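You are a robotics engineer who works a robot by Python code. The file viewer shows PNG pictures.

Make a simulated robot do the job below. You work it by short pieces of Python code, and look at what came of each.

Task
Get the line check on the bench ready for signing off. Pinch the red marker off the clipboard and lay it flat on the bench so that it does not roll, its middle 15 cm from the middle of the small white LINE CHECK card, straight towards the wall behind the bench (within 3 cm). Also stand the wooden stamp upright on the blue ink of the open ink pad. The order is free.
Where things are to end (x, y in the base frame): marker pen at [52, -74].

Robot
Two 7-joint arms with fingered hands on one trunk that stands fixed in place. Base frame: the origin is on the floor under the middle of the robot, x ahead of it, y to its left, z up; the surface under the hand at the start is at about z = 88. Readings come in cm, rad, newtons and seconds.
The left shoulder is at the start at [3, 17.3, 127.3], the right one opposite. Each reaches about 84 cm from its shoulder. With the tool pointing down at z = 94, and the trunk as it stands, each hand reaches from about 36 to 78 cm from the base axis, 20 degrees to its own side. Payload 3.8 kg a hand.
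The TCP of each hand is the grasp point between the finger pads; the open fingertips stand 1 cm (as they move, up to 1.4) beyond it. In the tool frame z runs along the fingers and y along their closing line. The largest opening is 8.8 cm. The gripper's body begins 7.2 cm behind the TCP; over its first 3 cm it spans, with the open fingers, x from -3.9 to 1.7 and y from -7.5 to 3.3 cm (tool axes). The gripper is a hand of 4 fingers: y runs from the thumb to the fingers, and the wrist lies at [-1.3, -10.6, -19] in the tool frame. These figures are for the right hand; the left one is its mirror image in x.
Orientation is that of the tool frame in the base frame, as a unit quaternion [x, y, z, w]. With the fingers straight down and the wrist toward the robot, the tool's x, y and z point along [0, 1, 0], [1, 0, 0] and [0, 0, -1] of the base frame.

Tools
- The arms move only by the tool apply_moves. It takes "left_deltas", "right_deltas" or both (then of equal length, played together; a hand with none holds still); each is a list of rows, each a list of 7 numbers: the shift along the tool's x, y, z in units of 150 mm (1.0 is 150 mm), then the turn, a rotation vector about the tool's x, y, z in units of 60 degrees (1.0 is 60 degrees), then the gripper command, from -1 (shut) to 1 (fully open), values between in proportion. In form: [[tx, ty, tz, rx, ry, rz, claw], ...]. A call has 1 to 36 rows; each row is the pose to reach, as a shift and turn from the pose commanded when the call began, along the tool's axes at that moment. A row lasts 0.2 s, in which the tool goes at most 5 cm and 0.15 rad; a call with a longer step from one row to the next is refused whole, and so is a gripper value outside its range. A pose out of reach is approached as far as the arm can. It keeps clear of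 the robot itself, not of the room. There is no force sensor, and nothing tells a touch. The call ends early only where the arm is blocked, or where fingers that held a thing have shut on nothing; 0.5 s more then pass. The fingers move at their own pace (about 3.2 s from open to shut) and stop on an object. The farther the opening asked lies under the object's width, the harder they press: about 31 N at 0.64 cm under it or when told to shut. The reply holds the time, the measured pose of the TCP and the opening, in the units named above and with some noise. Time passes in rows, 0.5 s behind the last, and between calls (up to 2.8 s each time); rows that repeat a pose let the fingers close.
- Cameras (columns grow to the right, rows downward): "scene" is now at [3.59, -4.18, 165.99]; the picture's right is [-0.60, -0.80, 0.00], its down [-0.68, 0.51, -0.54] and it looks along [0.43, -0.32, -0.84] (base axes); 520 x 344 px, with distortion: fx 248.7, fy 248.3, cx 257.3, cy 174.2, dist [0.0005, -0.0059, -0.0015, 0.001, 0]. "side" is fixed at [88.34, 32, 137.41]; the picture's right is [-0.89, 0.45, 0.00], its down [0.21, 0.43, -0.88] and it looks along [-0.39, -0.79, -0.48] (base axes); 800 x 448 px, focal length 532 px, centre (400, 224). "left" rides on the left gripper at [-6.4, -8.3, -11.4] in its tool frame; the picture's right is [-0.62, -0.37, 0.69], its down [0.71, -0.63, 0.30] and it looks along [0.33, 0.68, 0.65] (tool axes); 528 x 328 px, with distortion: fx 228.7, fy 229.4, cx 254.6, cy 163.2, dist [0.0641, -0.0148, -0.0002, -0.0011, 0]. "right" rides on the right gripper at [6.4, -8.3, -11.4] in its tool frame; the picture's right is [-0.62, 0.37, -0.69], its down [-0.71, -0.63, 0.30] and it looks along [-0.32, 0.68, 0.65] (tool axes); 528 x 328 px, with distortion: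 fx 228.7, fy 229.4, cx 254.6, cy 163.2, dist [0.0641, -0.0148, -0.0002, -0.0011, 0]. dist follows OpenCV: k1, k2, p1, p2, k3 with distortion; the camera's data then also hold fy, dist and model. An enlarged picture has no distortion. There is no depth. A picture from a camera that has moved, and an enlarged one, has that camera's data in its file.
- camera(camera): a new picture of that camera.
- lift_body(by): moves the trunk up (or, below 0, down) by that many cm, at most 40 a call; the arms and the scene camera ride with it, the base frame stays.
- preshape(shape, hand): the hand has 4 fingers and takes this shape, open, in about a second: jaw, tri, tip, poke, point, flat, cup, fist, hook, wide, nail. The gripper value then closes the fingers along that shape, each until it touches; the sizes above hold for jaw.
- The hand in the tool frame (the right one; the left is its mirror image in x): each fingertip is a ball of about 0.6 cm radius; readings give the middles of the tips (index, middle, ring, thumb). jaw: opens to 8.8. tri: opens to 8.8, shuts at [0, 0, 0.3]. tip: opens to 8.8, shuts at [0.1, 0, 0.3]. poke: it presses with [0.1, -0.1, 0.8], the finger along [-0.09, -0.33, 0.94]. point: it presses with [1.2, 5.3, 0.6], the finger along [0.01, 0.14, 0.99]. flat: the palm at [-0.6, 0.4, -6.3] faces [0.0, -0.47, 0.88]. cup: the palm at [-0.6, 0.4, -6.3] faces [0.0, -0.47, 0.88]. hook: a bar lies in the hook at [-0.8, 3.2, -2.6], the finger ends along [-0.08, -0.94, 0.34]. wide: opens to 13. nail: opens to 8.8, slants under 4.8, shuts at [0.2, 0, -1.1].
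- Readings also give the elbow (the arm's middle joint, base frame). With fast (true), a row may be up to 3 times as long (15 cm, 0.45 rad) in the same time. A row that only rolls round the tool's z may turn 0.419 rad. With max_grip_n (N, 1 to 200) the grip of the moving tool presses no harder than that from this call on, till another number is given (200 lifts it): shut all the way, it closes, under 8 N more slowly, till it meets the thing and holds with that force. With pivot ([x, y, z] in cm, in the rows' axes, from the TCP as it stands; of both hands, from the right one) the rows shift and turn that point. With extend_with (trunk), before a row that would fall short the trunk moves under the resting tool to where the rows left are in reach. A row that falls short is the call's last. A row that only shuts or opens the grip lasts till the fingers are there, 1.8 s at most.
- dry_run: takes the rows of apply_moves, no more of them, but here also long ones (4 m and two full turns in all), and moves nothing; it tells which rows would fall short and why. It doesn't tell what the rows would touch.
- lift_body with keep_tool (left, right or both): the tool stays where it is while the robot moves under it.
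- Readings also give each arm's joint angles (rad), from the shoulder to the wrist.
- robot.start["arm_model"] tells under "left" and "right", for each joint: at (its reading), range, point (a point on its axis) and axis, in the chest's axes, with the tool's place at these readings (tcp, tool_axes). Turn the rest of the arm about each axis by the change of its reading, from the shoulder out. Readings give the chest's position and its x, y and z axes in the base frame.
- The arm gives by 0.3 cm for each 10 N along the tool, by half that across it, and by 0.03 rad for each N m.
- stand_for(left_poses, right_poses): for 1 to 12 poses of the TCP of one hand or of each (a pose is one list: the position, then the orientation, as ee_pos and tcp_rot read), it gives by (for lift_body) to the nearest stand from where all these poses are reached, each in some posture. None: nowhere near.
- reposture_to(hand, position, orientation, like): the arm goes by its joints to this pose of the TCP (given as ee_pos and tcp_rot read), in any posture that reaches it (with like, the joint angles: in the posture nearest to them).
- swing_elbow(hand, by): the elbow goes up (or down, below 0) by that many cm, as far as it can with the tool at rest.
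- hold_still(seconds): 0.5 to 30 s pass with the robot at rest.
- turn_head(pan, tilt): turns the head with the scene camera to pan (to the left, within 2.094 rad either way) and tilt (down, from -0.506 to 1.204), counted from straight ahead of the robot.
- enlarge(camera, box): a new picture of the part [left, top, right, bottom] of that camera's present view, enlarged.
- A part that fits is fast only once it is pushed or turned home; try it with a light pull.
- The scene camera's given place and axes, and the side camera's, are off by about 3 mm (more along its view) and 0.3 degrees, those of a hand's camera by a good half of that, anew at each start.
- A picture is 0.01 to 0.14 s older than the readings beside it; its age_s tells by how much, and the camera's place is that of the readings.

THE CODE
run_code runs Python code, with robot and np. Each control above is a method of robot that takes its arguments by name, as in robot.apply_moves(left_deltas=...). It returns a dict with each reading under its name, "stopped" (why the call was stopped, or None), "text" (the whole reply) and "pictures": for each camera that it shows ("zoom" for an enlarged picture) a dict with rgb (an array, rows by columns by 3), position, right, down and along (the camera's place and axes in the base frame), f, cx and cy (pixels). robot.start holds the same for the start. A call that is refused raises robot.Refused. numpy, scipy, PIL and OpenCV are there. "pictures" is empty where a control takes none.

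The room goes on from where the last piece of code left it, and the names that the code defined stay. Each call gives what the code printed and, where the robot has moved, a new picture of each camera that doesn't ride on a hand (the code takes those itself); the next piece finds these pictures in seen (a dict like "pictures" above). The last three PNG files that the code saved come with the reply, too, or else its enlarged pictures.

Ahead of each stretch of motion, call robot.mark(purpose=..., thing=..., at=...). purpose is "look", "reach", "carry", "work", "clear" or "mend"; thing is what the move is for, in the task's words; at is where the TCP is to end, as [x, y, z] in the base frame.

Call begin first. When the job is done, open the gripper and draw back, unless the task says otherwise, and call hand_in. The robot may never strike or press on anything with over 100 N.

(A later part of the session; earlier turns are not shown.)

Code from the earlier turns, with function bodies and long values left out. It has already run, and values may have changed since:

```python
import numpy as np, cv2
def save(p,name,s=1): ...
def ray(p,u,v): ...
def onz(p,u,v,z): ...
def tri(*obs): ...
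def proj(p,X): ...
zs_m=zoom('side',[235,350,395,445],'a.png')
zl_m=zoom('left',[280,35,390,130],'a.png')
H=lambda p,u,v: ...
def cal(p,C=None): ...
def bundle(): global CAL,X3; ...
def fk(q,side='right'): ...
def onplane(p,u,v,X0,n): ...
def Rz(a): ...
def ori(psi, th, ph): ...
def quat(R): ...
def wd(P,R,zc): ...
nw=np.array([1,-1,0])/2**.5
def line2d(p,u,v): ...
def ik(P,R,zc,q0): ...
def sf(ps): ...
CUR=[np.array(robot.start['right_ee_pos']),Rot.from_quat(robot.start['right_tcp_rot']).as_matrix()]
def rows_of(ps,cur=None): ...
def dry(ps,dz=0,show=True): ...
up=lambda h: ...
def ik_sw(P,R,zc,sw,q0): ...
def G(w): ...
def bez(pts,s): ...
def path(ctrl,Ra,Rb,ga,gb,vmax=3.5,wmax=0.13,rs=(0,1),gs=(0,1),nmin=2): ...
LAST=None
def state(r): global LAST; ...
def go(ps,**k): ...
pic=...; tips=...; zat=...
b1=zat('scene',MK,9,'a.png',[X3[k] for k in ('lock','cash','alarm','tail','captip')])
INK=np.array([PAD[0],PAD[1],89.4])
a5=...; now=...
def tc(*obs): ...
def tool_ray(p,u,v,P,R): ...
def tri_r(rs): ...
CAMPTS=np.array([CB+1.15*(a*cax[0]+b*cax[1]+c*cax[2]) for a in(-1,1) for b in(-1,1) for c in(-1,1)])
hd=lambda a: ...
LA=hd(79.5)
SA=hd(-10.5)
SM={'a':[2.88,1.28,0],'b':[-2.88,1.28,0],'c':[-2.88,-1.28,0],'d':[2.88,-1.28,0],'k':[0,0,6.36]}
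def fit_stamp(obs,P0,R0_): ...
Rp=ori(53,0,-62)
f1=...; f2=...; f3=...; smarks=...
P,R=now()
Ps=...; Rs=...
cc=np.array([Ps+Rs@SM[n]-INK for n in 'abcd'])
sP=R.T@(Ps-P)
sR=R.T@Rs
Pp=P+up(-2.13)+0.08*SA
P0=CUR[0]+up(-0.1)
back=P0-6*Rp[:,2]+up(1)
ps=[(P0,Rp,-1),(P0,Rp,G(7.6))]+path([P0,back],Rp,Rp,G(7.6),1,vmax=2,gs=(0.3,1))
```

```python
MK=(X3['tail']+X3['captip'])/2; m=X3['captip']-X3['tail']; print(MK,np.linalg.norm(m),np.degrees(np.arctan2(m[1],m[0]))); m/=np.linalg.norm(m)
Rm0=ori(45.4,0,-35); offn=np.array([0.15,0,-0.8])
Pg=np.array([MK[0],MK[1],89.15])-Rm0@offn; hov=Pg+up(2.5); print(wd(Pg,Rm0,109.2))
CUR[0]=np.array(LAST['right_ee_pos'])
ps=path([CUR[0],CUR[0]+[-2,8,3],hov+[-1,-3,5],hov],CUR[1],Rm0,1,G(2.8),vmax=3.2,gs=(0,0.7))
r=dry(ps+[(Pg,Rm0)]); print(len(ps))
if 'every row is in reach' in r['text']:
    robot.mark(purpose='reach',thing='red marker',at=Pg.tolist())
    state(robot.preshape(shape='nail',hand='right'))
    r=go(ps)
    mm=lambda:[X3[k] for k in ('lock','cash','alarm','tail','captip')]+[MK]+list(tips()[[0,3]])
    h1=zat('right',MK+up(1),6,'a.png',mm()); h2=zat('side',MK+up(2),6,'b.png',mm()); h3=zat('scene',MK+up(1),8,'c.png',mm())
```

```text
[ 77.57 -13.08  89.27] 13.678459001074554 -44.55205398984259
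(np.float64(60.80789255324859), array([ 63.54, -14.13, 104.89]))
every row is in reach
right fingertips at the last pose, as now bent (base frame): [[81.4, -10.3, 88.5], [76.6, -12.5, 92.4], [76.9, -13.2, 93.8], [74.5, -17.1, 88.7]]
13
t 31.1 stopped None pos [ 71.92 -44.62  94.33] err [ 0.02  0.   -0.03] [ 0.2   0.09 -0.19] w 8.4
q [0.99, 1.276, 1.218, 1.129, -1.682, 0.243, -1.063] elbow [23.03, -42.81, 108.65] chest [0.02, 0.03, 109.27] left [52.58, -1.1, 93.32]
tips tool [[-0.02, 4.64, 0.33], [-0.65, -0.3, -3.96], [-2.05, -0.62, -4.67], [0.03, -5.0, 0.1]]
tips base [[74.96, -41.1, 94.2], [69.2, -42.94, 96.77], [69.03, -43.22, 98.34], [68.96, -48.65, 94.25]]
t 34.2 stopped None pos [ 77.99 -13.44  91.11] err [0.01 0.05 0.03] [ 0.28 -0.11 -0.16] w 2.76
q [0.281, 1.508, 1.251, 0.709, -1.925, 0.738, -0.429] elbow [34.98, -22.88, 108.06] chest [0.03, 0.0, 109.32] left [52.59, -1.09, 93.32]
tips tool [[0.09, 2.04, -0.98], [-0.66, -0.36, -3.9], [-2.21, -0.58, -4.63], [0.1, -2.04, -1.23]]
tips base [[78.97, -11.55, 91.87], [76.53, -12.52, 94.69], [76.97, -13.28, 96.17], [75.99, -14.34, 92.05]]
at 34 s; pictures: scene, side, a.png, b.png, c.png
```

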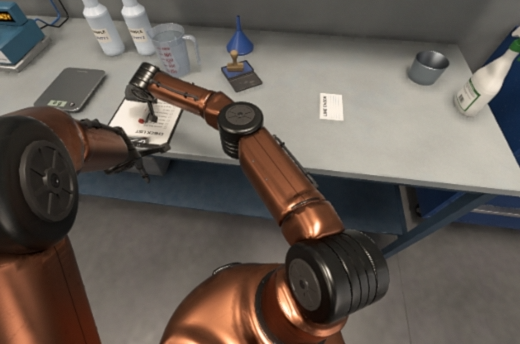

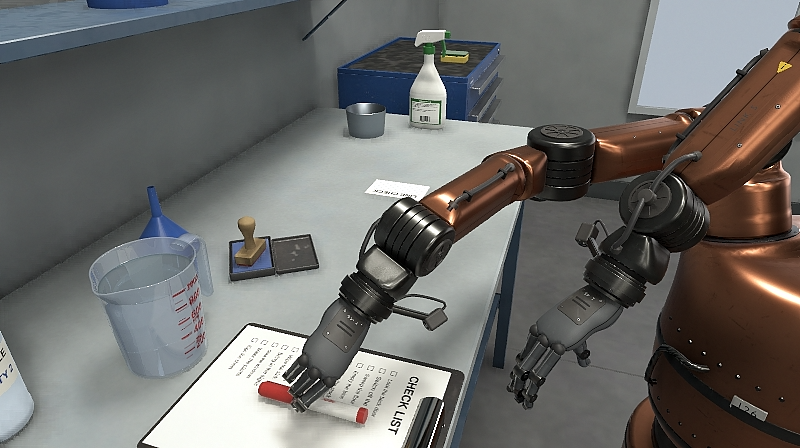

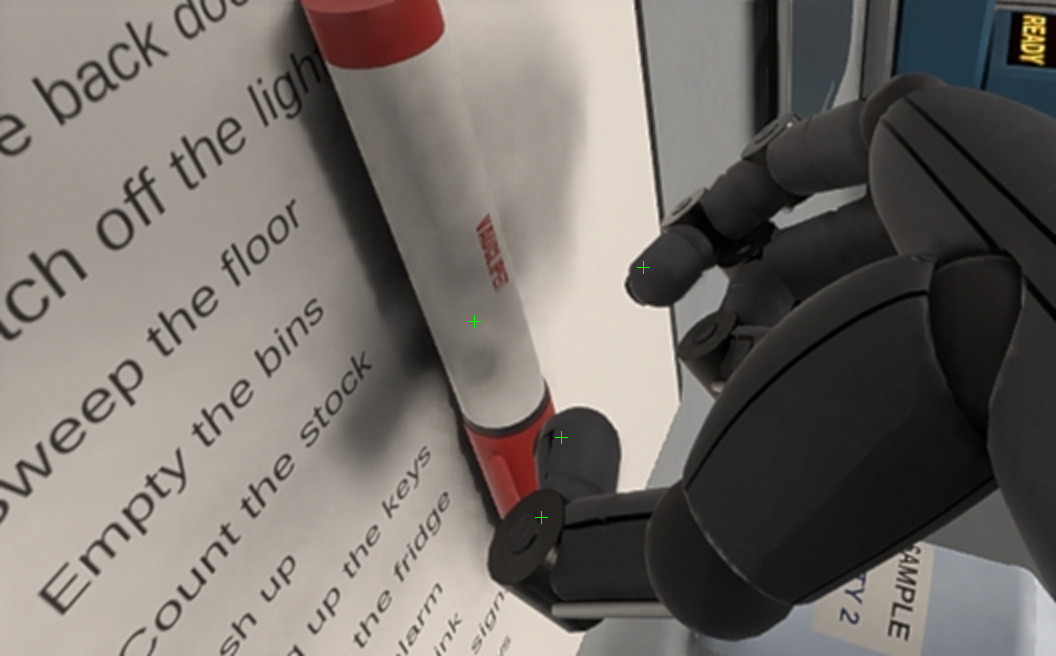

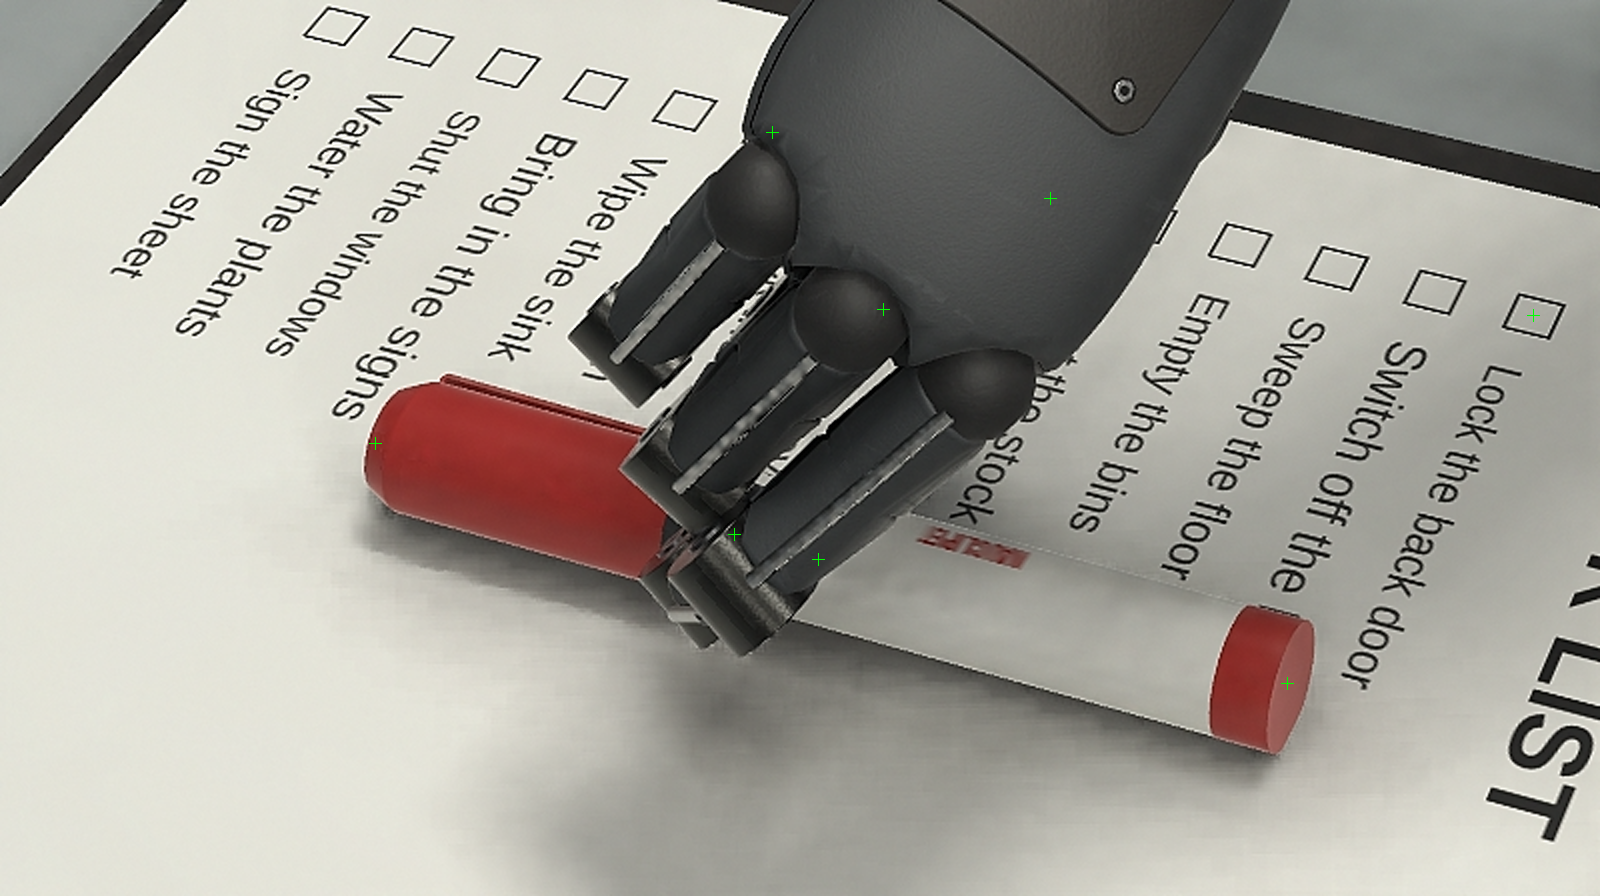

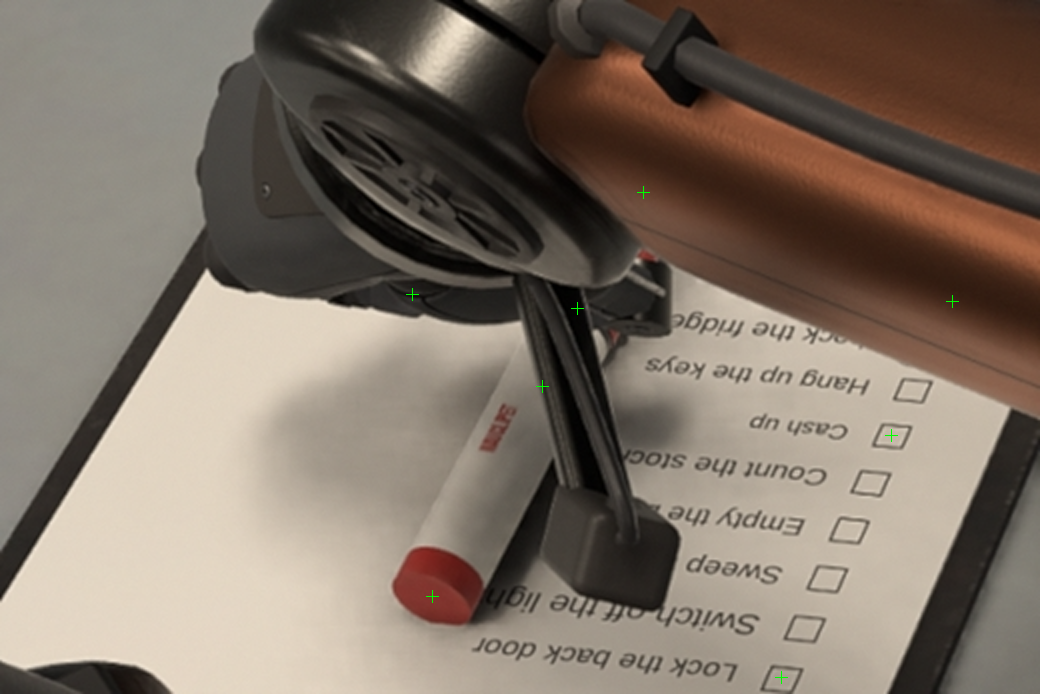

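```python
P,R=now()
for nm,u,v,x in [('thumb dip',522,538,0.7),('thumb ball',578,447,0.05),('index dip',683,207,0.85),('index ball',661,272,0.1)]:
    o,d=tool_ray(h1,u,v,P,R); X_=o+d*(x-o[0])/d[0]; print(nm,X_,P+R@X_)
print('floor r',tc(H(h1,299,203),H(h2,1168,574),H(zl_m,585,455)))
print('stock k',tc(H(h1,370,360),H(h2,955,519),H(zl_m,596,348),H(b1,591,416)))
print('E',tc(H(h1,56,615),H(h2,1200,293)))
print('logo',tc(H(h1,492,252),H(h2,973,548),H(h3,498,428)))
print('ring',tc(H(h1,509,402),H(zl_m,523,255),(zs_m,311,226)))
h4=pic('left','c.png',2)
try: h5=zat('left',MK+up(1),5,'a.png',mm())
except Exception as ex: print(ex)
h6=zat('right',MK+up(1),10,'b.png',mm())
```

```text
thumb dip [ 0.7  -4.3  -2.54] [ 73.52 -15.07  92.78]
thumb ball [ 0.05 -2.26 -1.71] [ 75.67 -14.33  92.47]
index dip [ 0.85  2.25 -2.54] [ 78.04 -10.34  92.72]
index ball [ 0.1   1.65 -1.64] [ 78.42 -11.55  92.41]
floor r (array([ 73.2 , -11.43,  88.54]), [0.07, 0.05, 0.03])
stock k (array([ 75.43, -13.69,  88.51]), [0.2, 0.04, 0.06, 0.12])
E (array([ 70.73, -16.34,  88.5 ]), [0.12, 0.12])
logo (array([ 75.86, -11.6 ,  90.18]), [0.16, 0.08, 0.08])
ring (array([ 78.89, -14.51,  89.41]), [0.25, 0.13, 0.14])
at 34 s; pictures: c.png, a.png, b.png
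```

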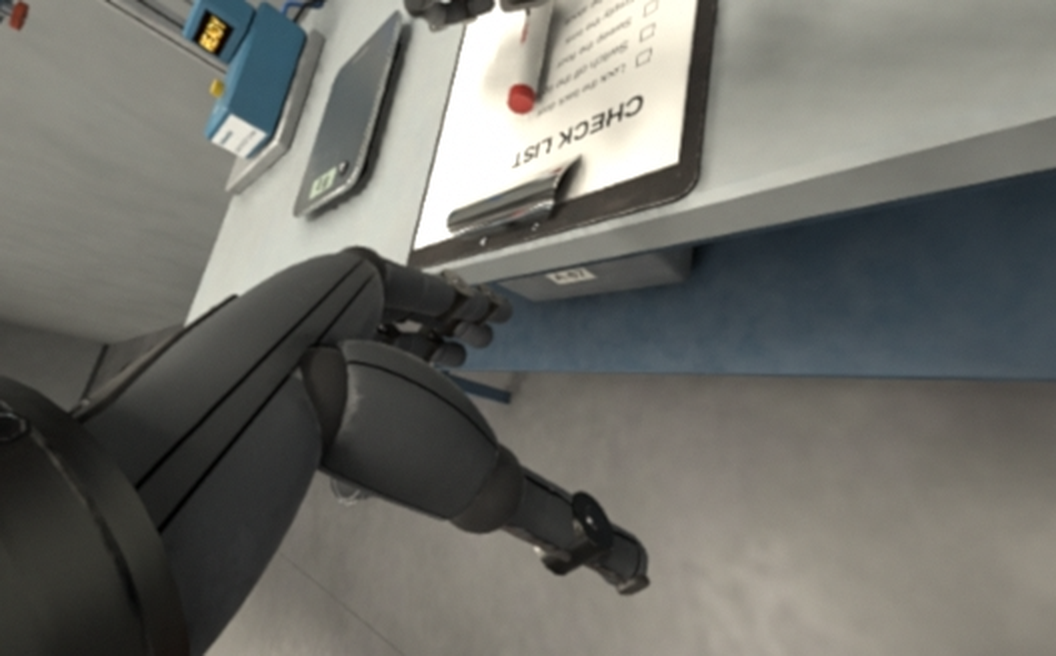

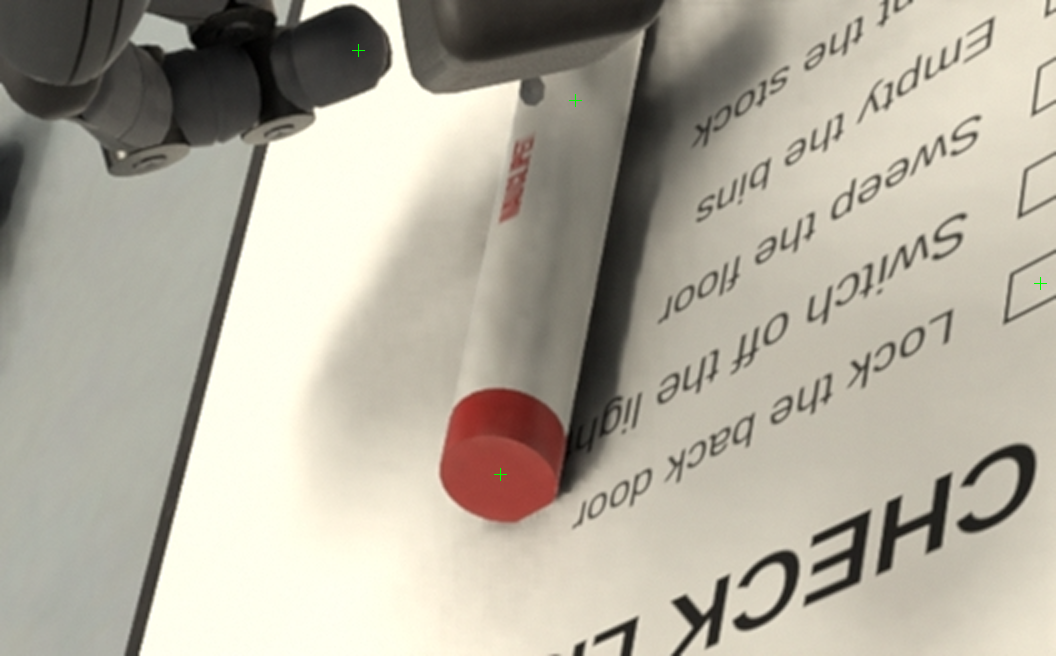

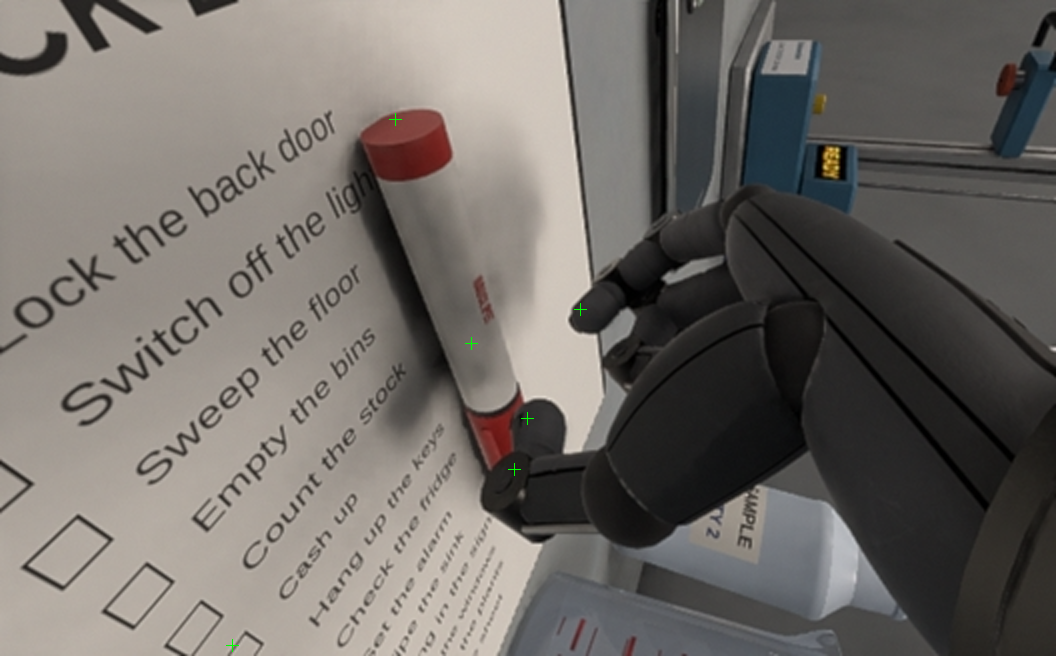

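```python
ib=tc(H(h1,661,272),H(h5,345,52)); print(ib)
P,R=now(); CUR[0]=P.copy()
Pg=P+0.4*m; Pg[2]=P[2]-2.85
robot.mark(purpose='reach',thing='red marker',at=Pg.tolist())
ps=[(P+(Pg-P)*s,Rm0,G(2.8)) for s in (0.25,0.6,0.86,1)]
r=go(ps+[(Pg,Rm0,-1)],max_grip_n=5)
Pmg,Rmg=now()
i1=zat('right',MK+up(1),5,'a.png',mm()); i2=zat('side',MK+up(2),6,'b.png',mm()); i3=zat('left',MK+up(1),5,'c.png',mm())
```

```text
(array([ 79.63, -11.52,  91.92]), [0.12, 0.12])
t 36.6 stopped None pos [ 78.28 -13.75  88.41] err [ 0.   -0.03  0.15] [ 0.38 -0.15 -0.13] w 1.3
q [0.279, 1.553, 1.229, 0.658, -1.918, 0.682, -0.454] elbow [35.2, -22.26, 106.64] chest [0.02, 0.0, 109.32] left [52.58, -1.09, 93.32]
tips tool [[0.28, 1.14, -1.07], [-0.78, -0.29, -4.28], [-2.1, -0.61, -4.88], [0.16, -1.58, -1.21]]
tips base [[78.48, -12.35, 89.14], [76.78, -12.7, 92.37], [77.07, -13.46, 93.61], [76.58, -14.3, 89.3]]
at 37 s; pictures: scene, side, a.png, b.png, c.png
```

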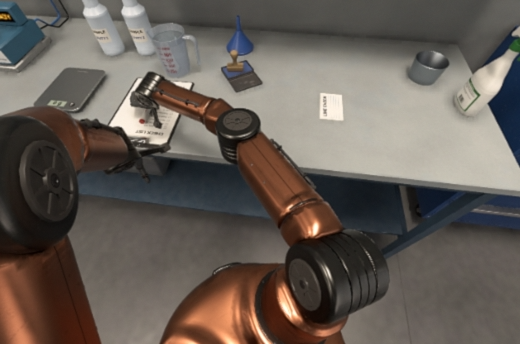

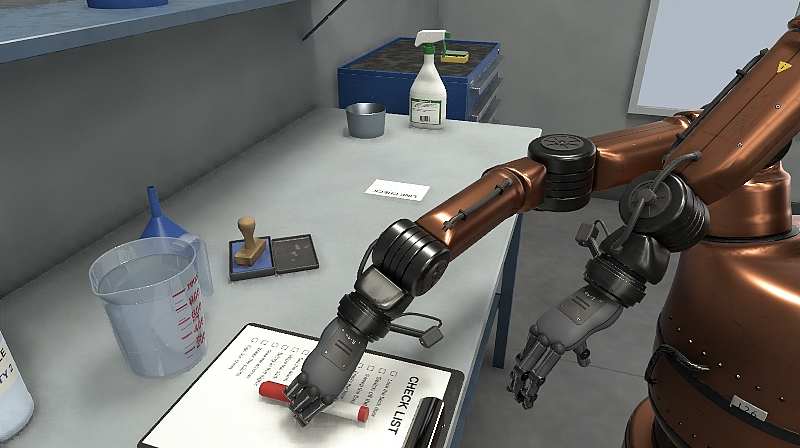

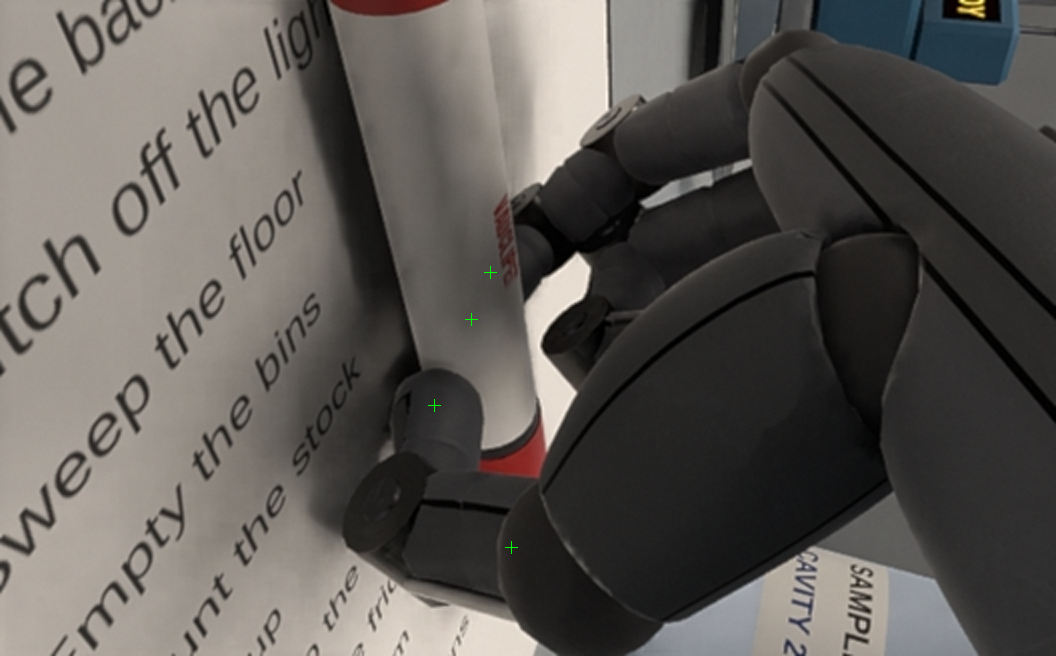

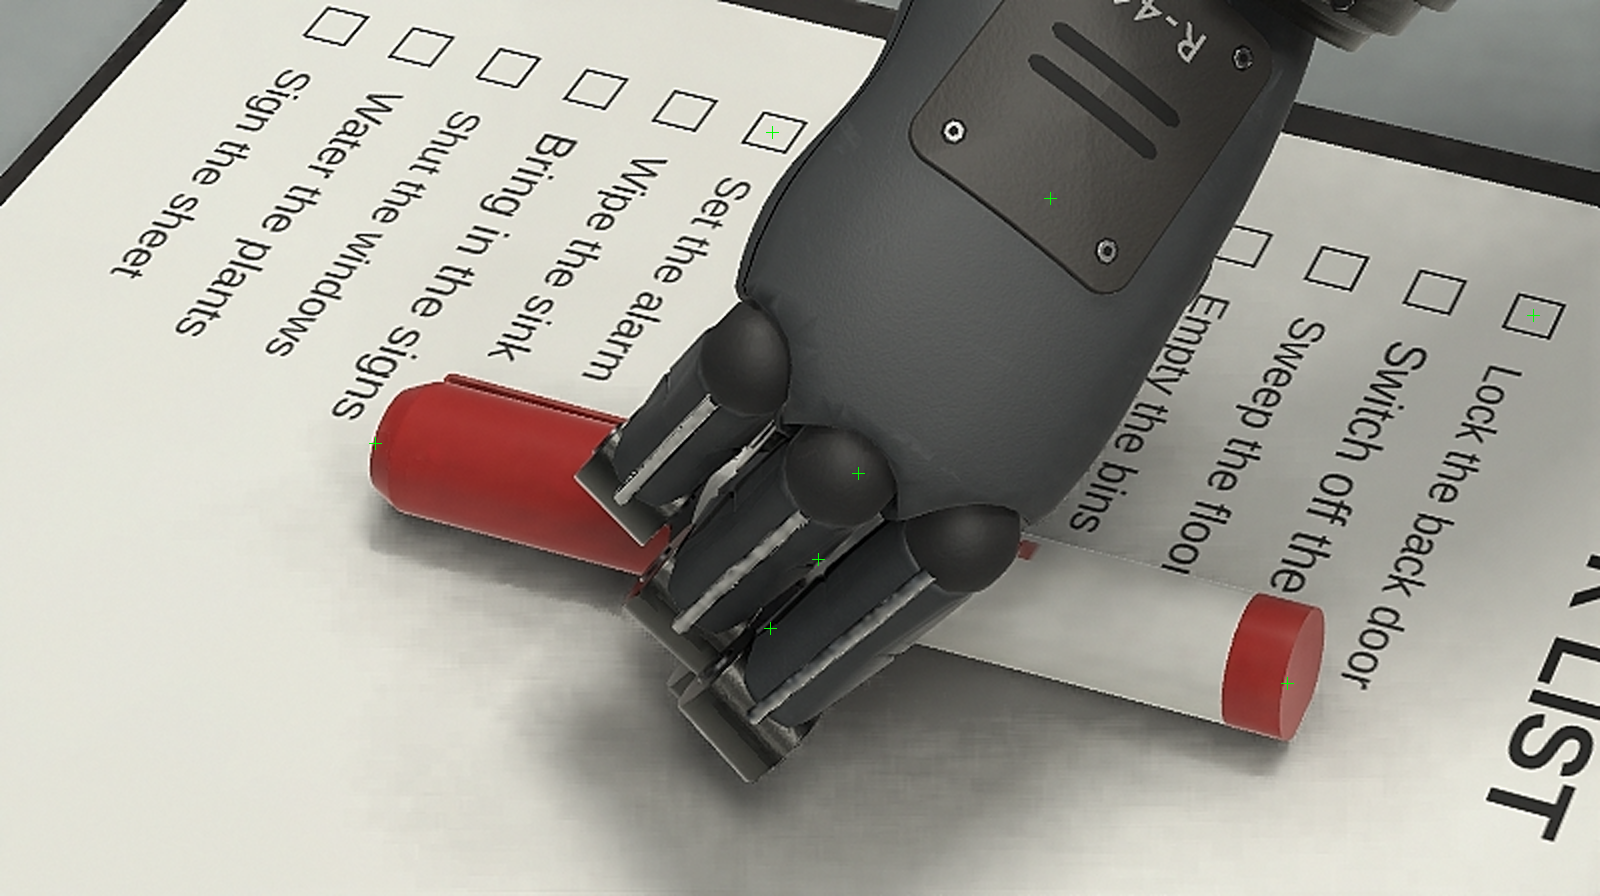

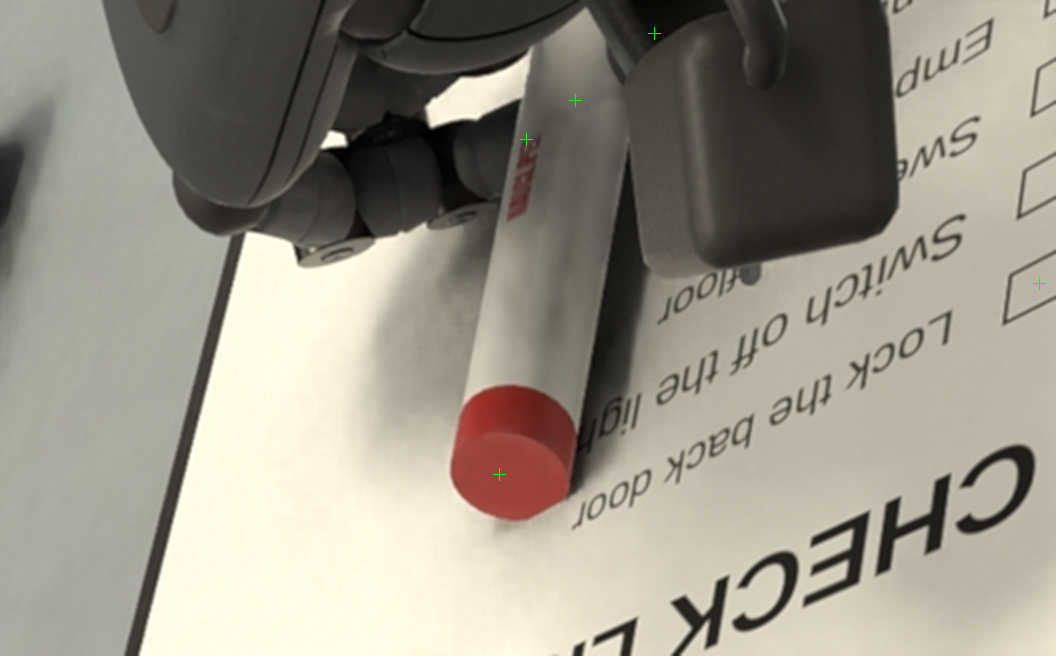

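```python
tl=tc(H(i2,1302,674),H(i3,511,477))[0]; ct=onz(cal(i2),381/2,443/2,89.3); print(tl,ct)
m_tool=[Rmg.T@(x-Pmg) for x in (tl,ct)]
cardc=np.mean([X3['card%d'%i] for i in (1,2,3,4)],0); TG=cardc+15*nw; print(cardc,TG)
robot.mark(purpose='carry',thing='red marker',at=[51.8,-75.0,88.0])
P0=CUR[0].copy()
r=go([(P0+up(h),Rm0,-1) for h in (0.8,1.6,2.4)])
def mm2():
    P,R=now(); return [P+R@x for x in m_tool]+list(tips()[[0,3]])
j1=zat('right',MK+up(3.4),5,'a.png',mm2()); j2=zat('side',MK+up(2),6,'b.png',mm2()); j3=zat('left',MK+up(1),5,'c.png',mm2())
```

```text
[72.46 -8.36 89.23] [ 82.37 -17.83  89.3 ]
[ 41.07 -63.65  88.14] [ 51.68 -74.25  88.14]
t 37.7 stopped None pos [ 78.15 -13.61  90.86] err [-0.13  0.11  0.2 ] [ 0.38 -0.15 -0.13] w 1.24
q [0.281, 1.527, 1.283, 0.688, -1.941, 0.738, -0.456] elbow [34.93, -22.76, 107.72] chest [0.02, -0.01, 109.29] left [52.59, -1.09, 93.32]
tips tool [[0.26, 0.98, -1.1], [-0.69, -0.34, -4.86], [-2.11, -0.46, -5.31], [0.24, -1.59, -1.11]]
tips base [[78.24, -12.32, 91.62], [76.32, -12.32, 95.24], [76.88, -13.05, 96.42], [76.44, -14.16, 91.62]]
at 38 s; pictures: scene, side, a.png, b.png, c.png
```

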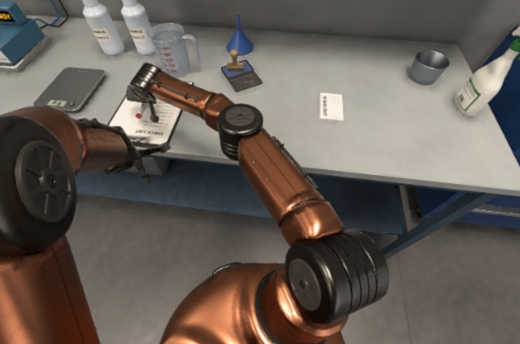

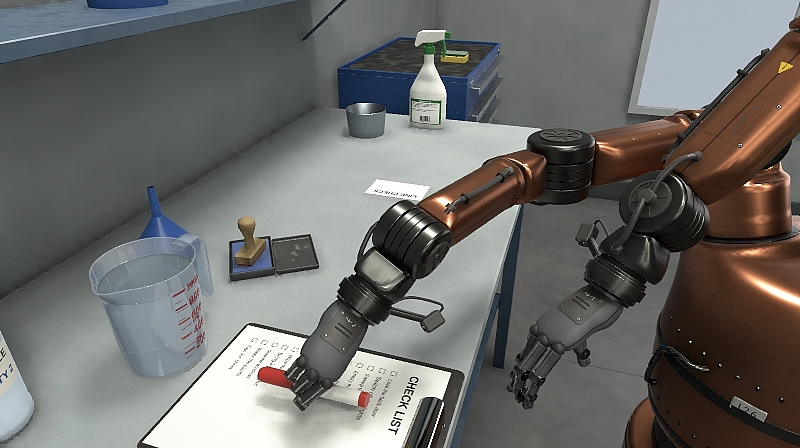

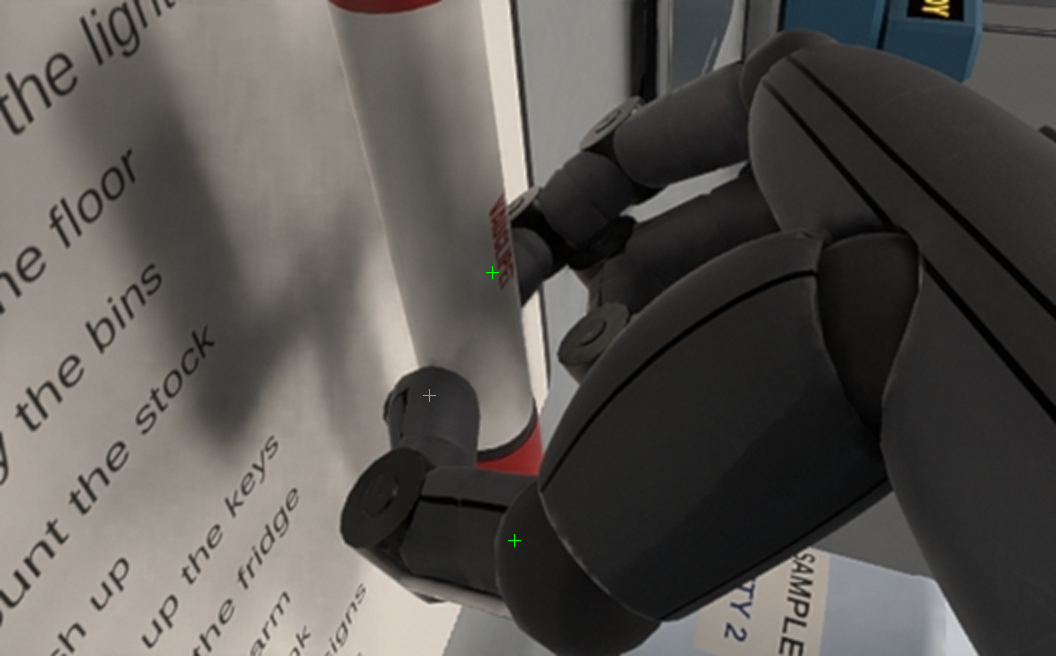

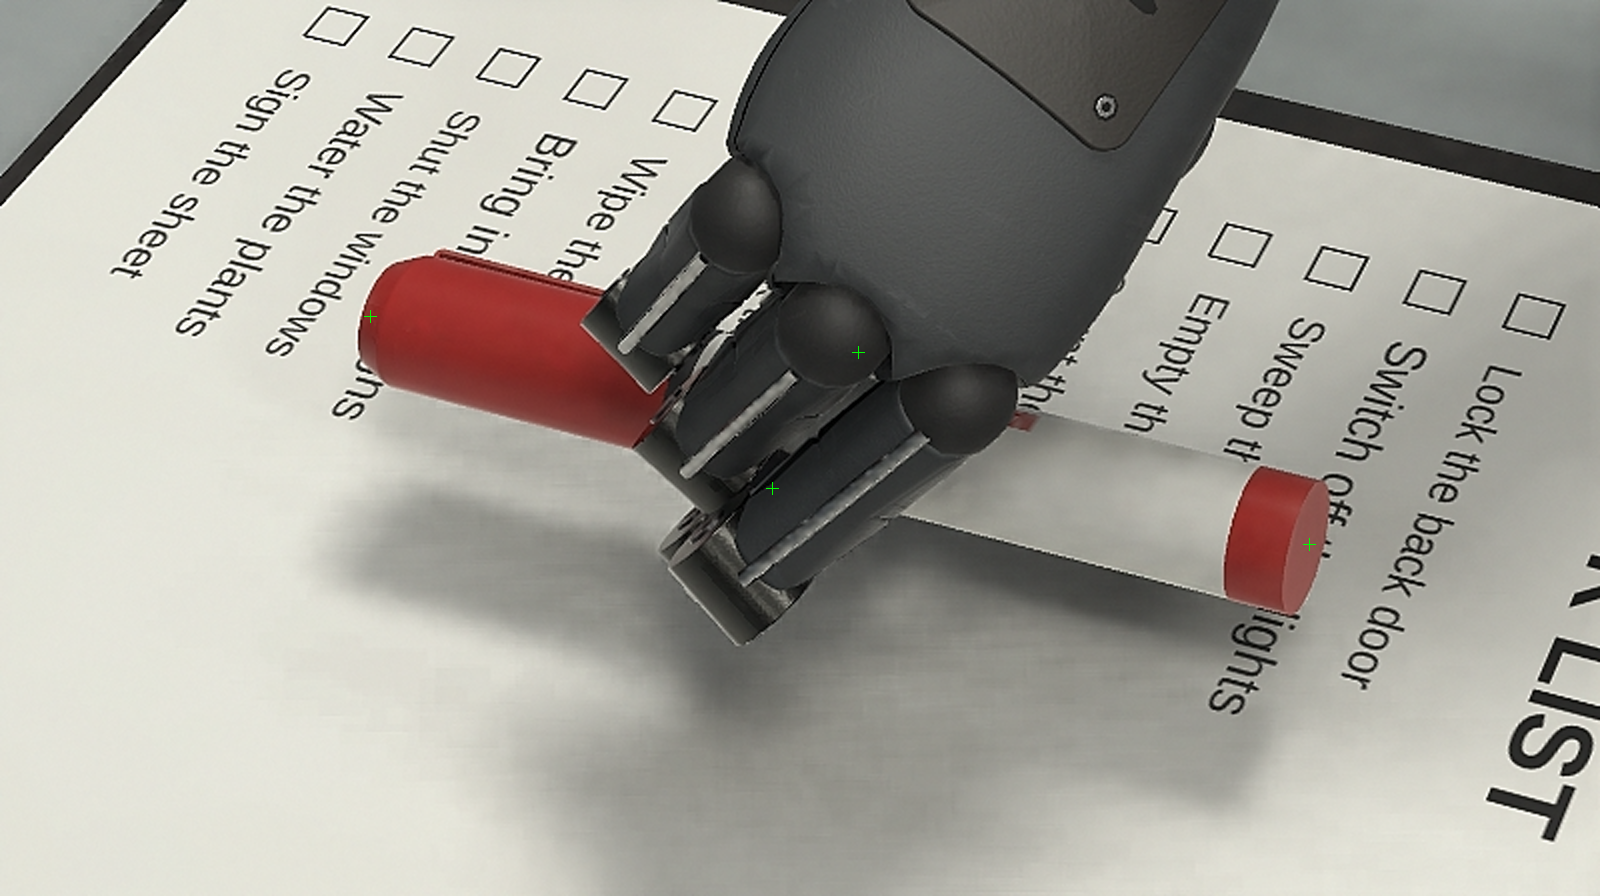

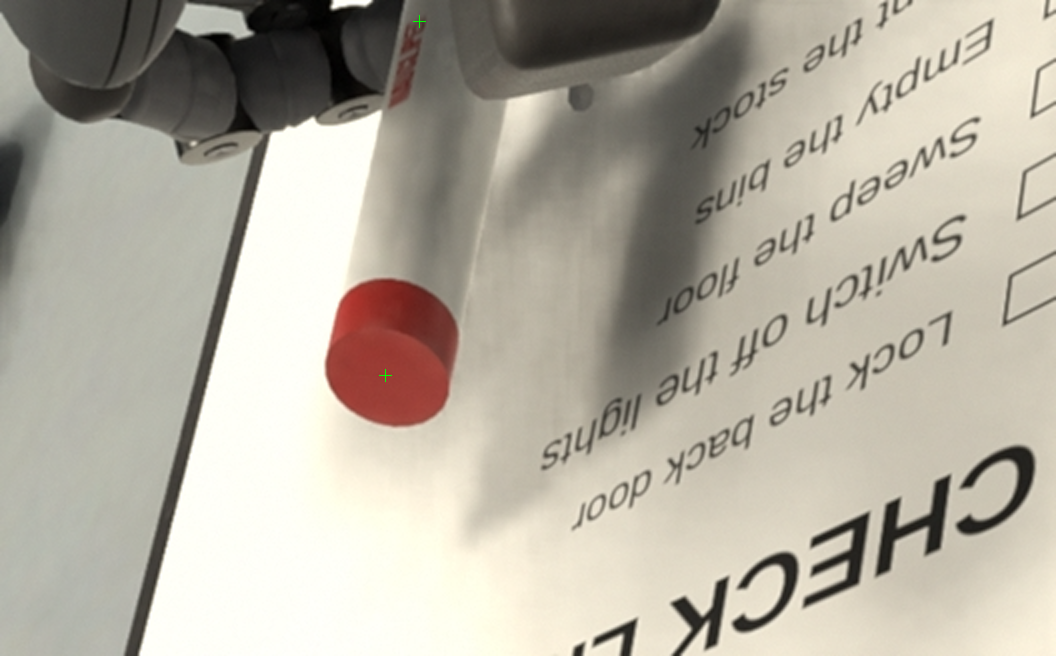

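```python
P,R=now(); CUR[0]=P.copy()
Rm1=ori(-4,0,-35); mc=(m_tool[0]+m_tool[1])/2
Pp=np.array([51.8,-74.15,88.85])-Rm1@mc; hov=Pp+up(1.5); print(Pp,wd(Pp,Rm1,109.2))
ps=path([P,P+[-7,-6,5],hov+[3,12,4.5],hov],Rm0,Rm1,-1,-1,vmax=3.0,wmax=0.08)
print(len(ps),max(wd(p,r_,109.2)[0] for p,r_,g in ps))
ST=np.array([76.3,-48.1])
print('stamp clearance',min(np.linalg.norm((p+r_@x)[:2]-ST) for p,r_,g in ps for x in [m_tool[1],np.array([-3.9,4.5,-3])]),'marker z',[(p+r_@mc)[2].round(1).item() for p,r_,g in ps])
r=dry(ps+[(Pp,Rm1)])
if 'every row is in reach' in r['text']:
    robot.mark(purpose='carry',thing='red marker',at=Pp.tolist())
    r=go(ps)
    k1=zat('right',Pp+up(2),9,'a.png',mm2()); k2=zat('side',Pp+up(2),7,'b.png',mm2()); k3=zat('scene',Pp+up(1),12,'c.png',mm2())
```

```text
[ 51.86 -75.23  88.  ] (np.float64(61.53024460437264), array([ 41.97, -64.69, 104.31]))
25 61.42914347024161
stamp clearance 9.727644661601078 marker z [92.1, 92.8, 93.4, 93.8, 94.2, 94.4, 94.5, 94.6, 94.7, 94.7, 94.7, 94.6, 94.5, 94.4, 94.2, 94.0, 93.8, 93.5, 93.2, 92.8, 92.4, 91.8, 91.2, 90.7, 90.4]
every row is in reach
right fingertips at the last pose, as now bent (base frame): [[53.1, -74.6, 88.4], [51.9, -73.2, 92.0], [51.6, -74.0, 93.3], [50.6, -74.5, 88.5]]
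t 43.1 stopped None pos [ 52.07 -75.42  89.22] err [ 0.21 -0.19 -0.28] [0.34 0.1  0.31] w 1.19
q [1.119, 1.311, 1.4, 0.525, -1.709, 0.663, -0.686] elbow [19.68, -45.02, 107.19] chest [0.0, -0.04, 109.3] left [52.58, -1.11, 93.32]
tips tool [[0.24, 1.07, -0.96], [-0.69, -0.34, -4.86], [-2.11, -0.39, -5.38], [0.25, -1.46, -1.24]]
tips base [[53.19, -74.75, 89.87], [51.88, -73.21, 93.61], [51.78, -74.07, 94.85], [50.67, -74.42, 90.1]]
at 43 s; pictures: scene, side, a.png, b.png, c.png
```

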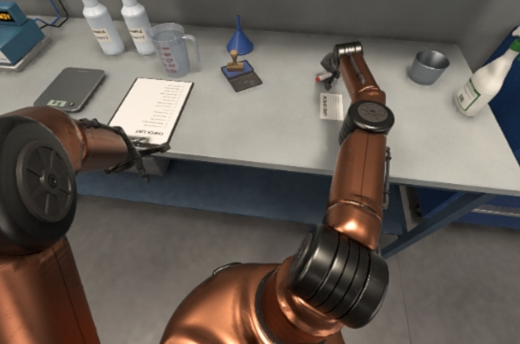

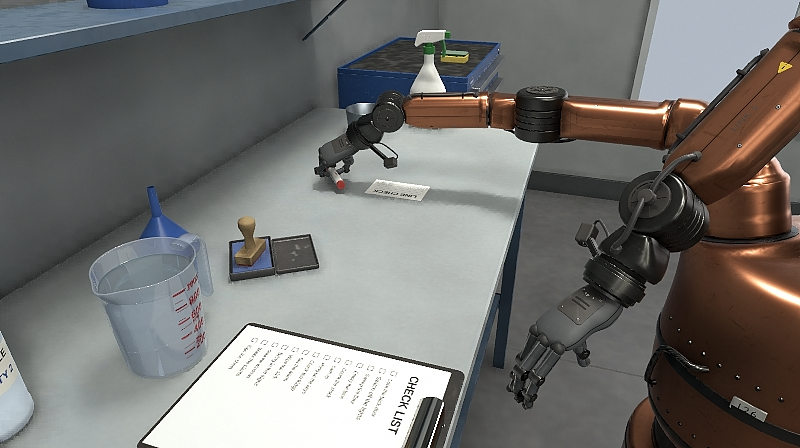

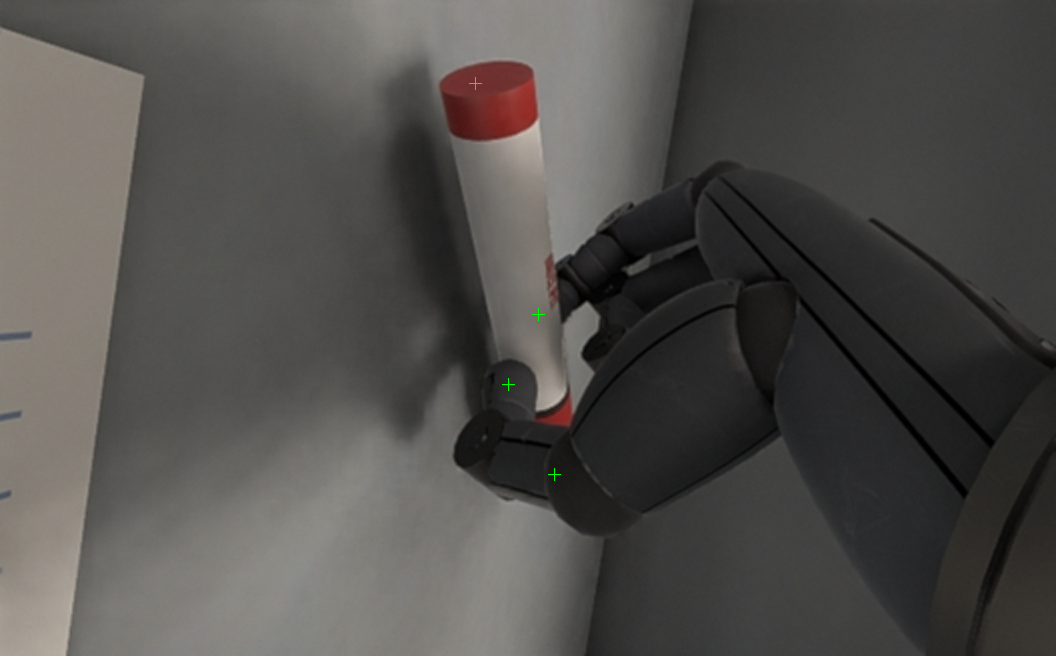

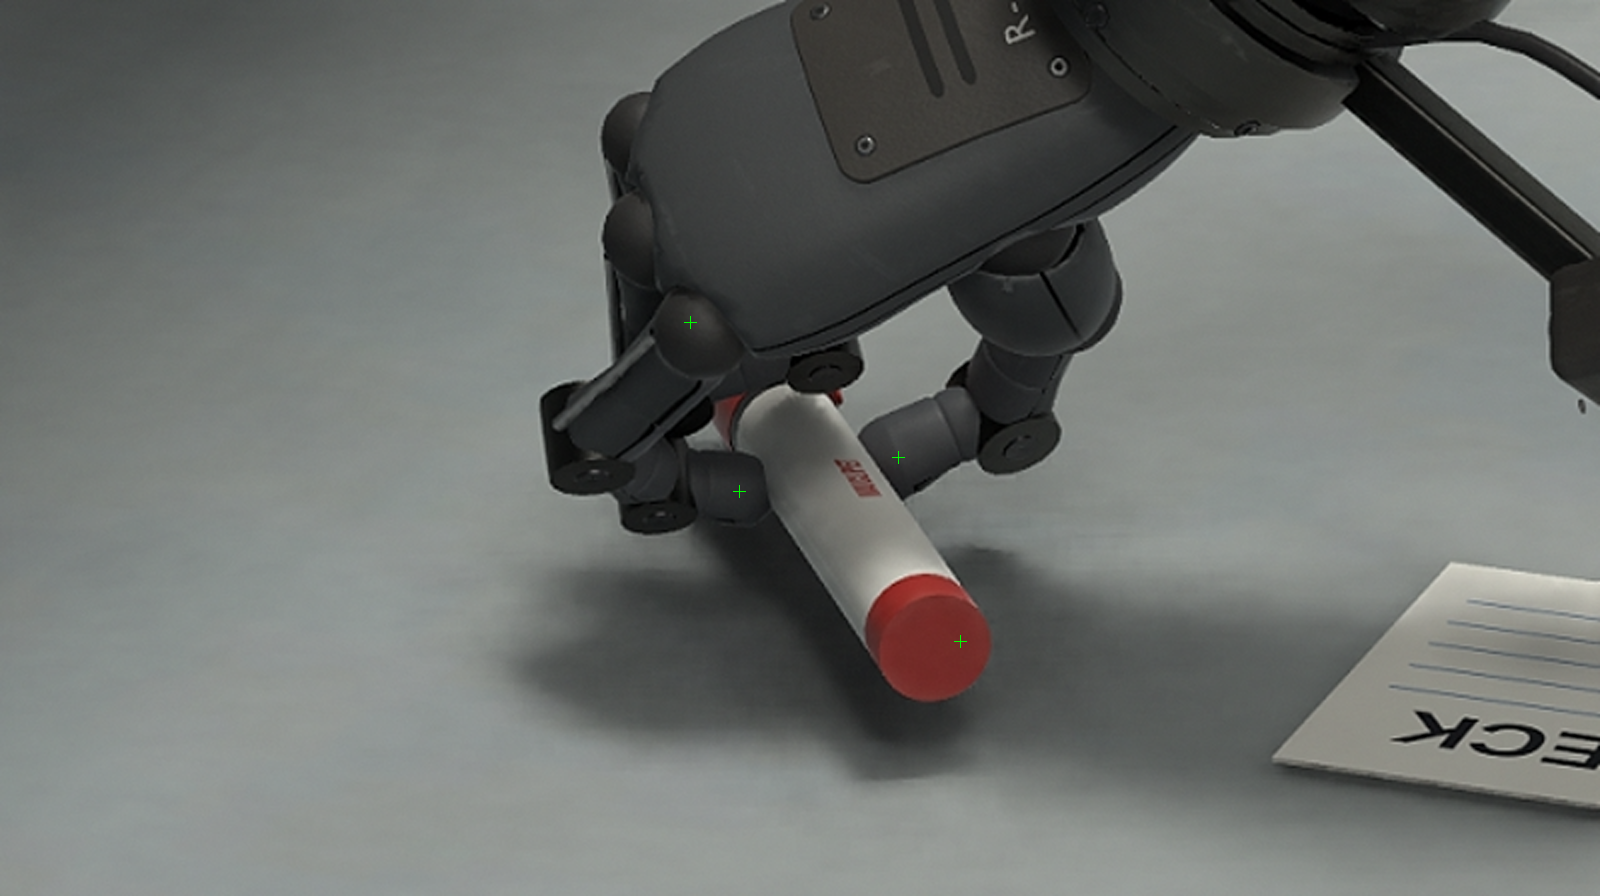

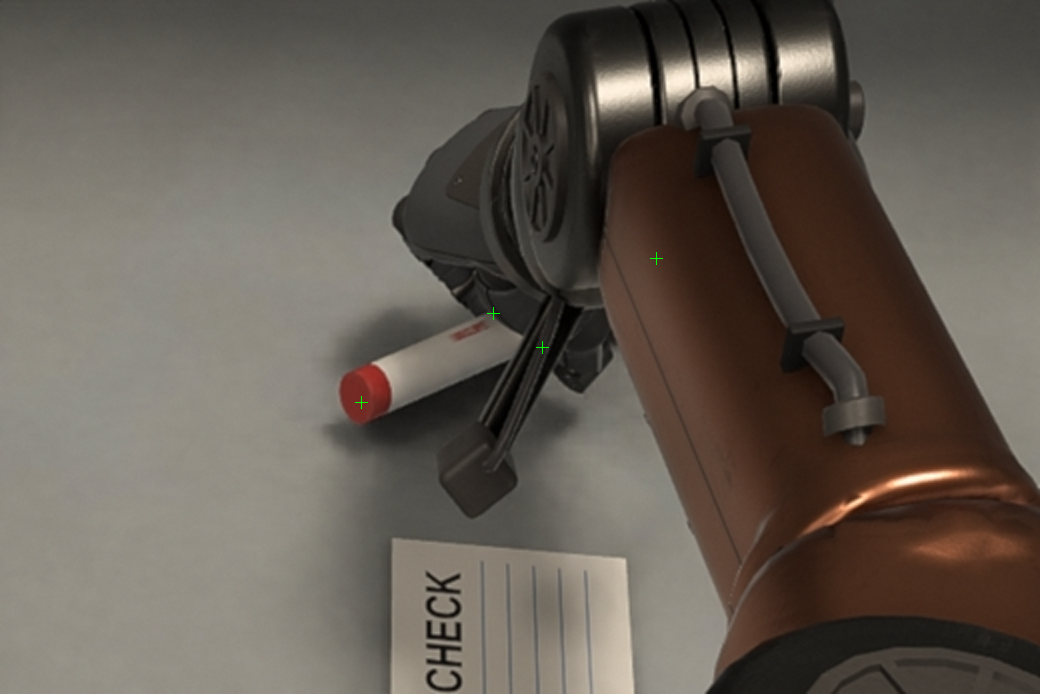

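```python
print('card',tc(H(k1,144,75),H(k2,1451,563),H(k3,626,559)),'tail',tc(H(k1,487,79),H(k2,935,648),H(k3,356,398)))
P,R=now(); CUR[0]=P.copy()
Pp=np.array([P[0]-0.15,P[1]+0.1,87.94])
robot.mark(purpose='carry',thing='red marker',at=Pp.tolist())
r=go([(P+(Pp-P)*s,Rm1,-1) for s in (0.35,0.68,0.9,1)])
l1=zat('right',Pp+up(2),9,'a.png',mm2()); l2=zat('side',Pp+up(2),7,'b.png',mm2()); l3=zat('scene',Pp+up(1),12,'c.png',mm2())
```

```text
card (array([ 44.09, -66.08,  90.98]), [2.91, 1.04, 3.49]) tail (array([ 52.69, -67.61,  90.02]), [0.06, 0.03, 0.04])
t 44.2 stopped None pos [ 51.88 -75.27  88.  ] err [-0.04  0.05  0.06] [0.08 0.16 0.21] w 1.18
q [1.14, 1.321, 1.379, 0.562, -1.726, 0.642, -0.648] elbow [19.25, -45.26, 106.79] chest [-0.01, -0.03, 109.31] left [52.57, -1.1, 93.33]
tips tool [[0.24, 1.07, -0.96], [-0.69, -0.34, -4.86], [-2.11, -0.39, -5.38], [0.25, -1.46, -1.24]]
tips base [[53.0, -74.6, 88.65], [51.7, -73.04, 92.38], [51.6, -73.9, 93.62], [50.49, -74.26, 88.88]]
at 44 s; pictures: scene, side, a.png, b.png, c.png
```

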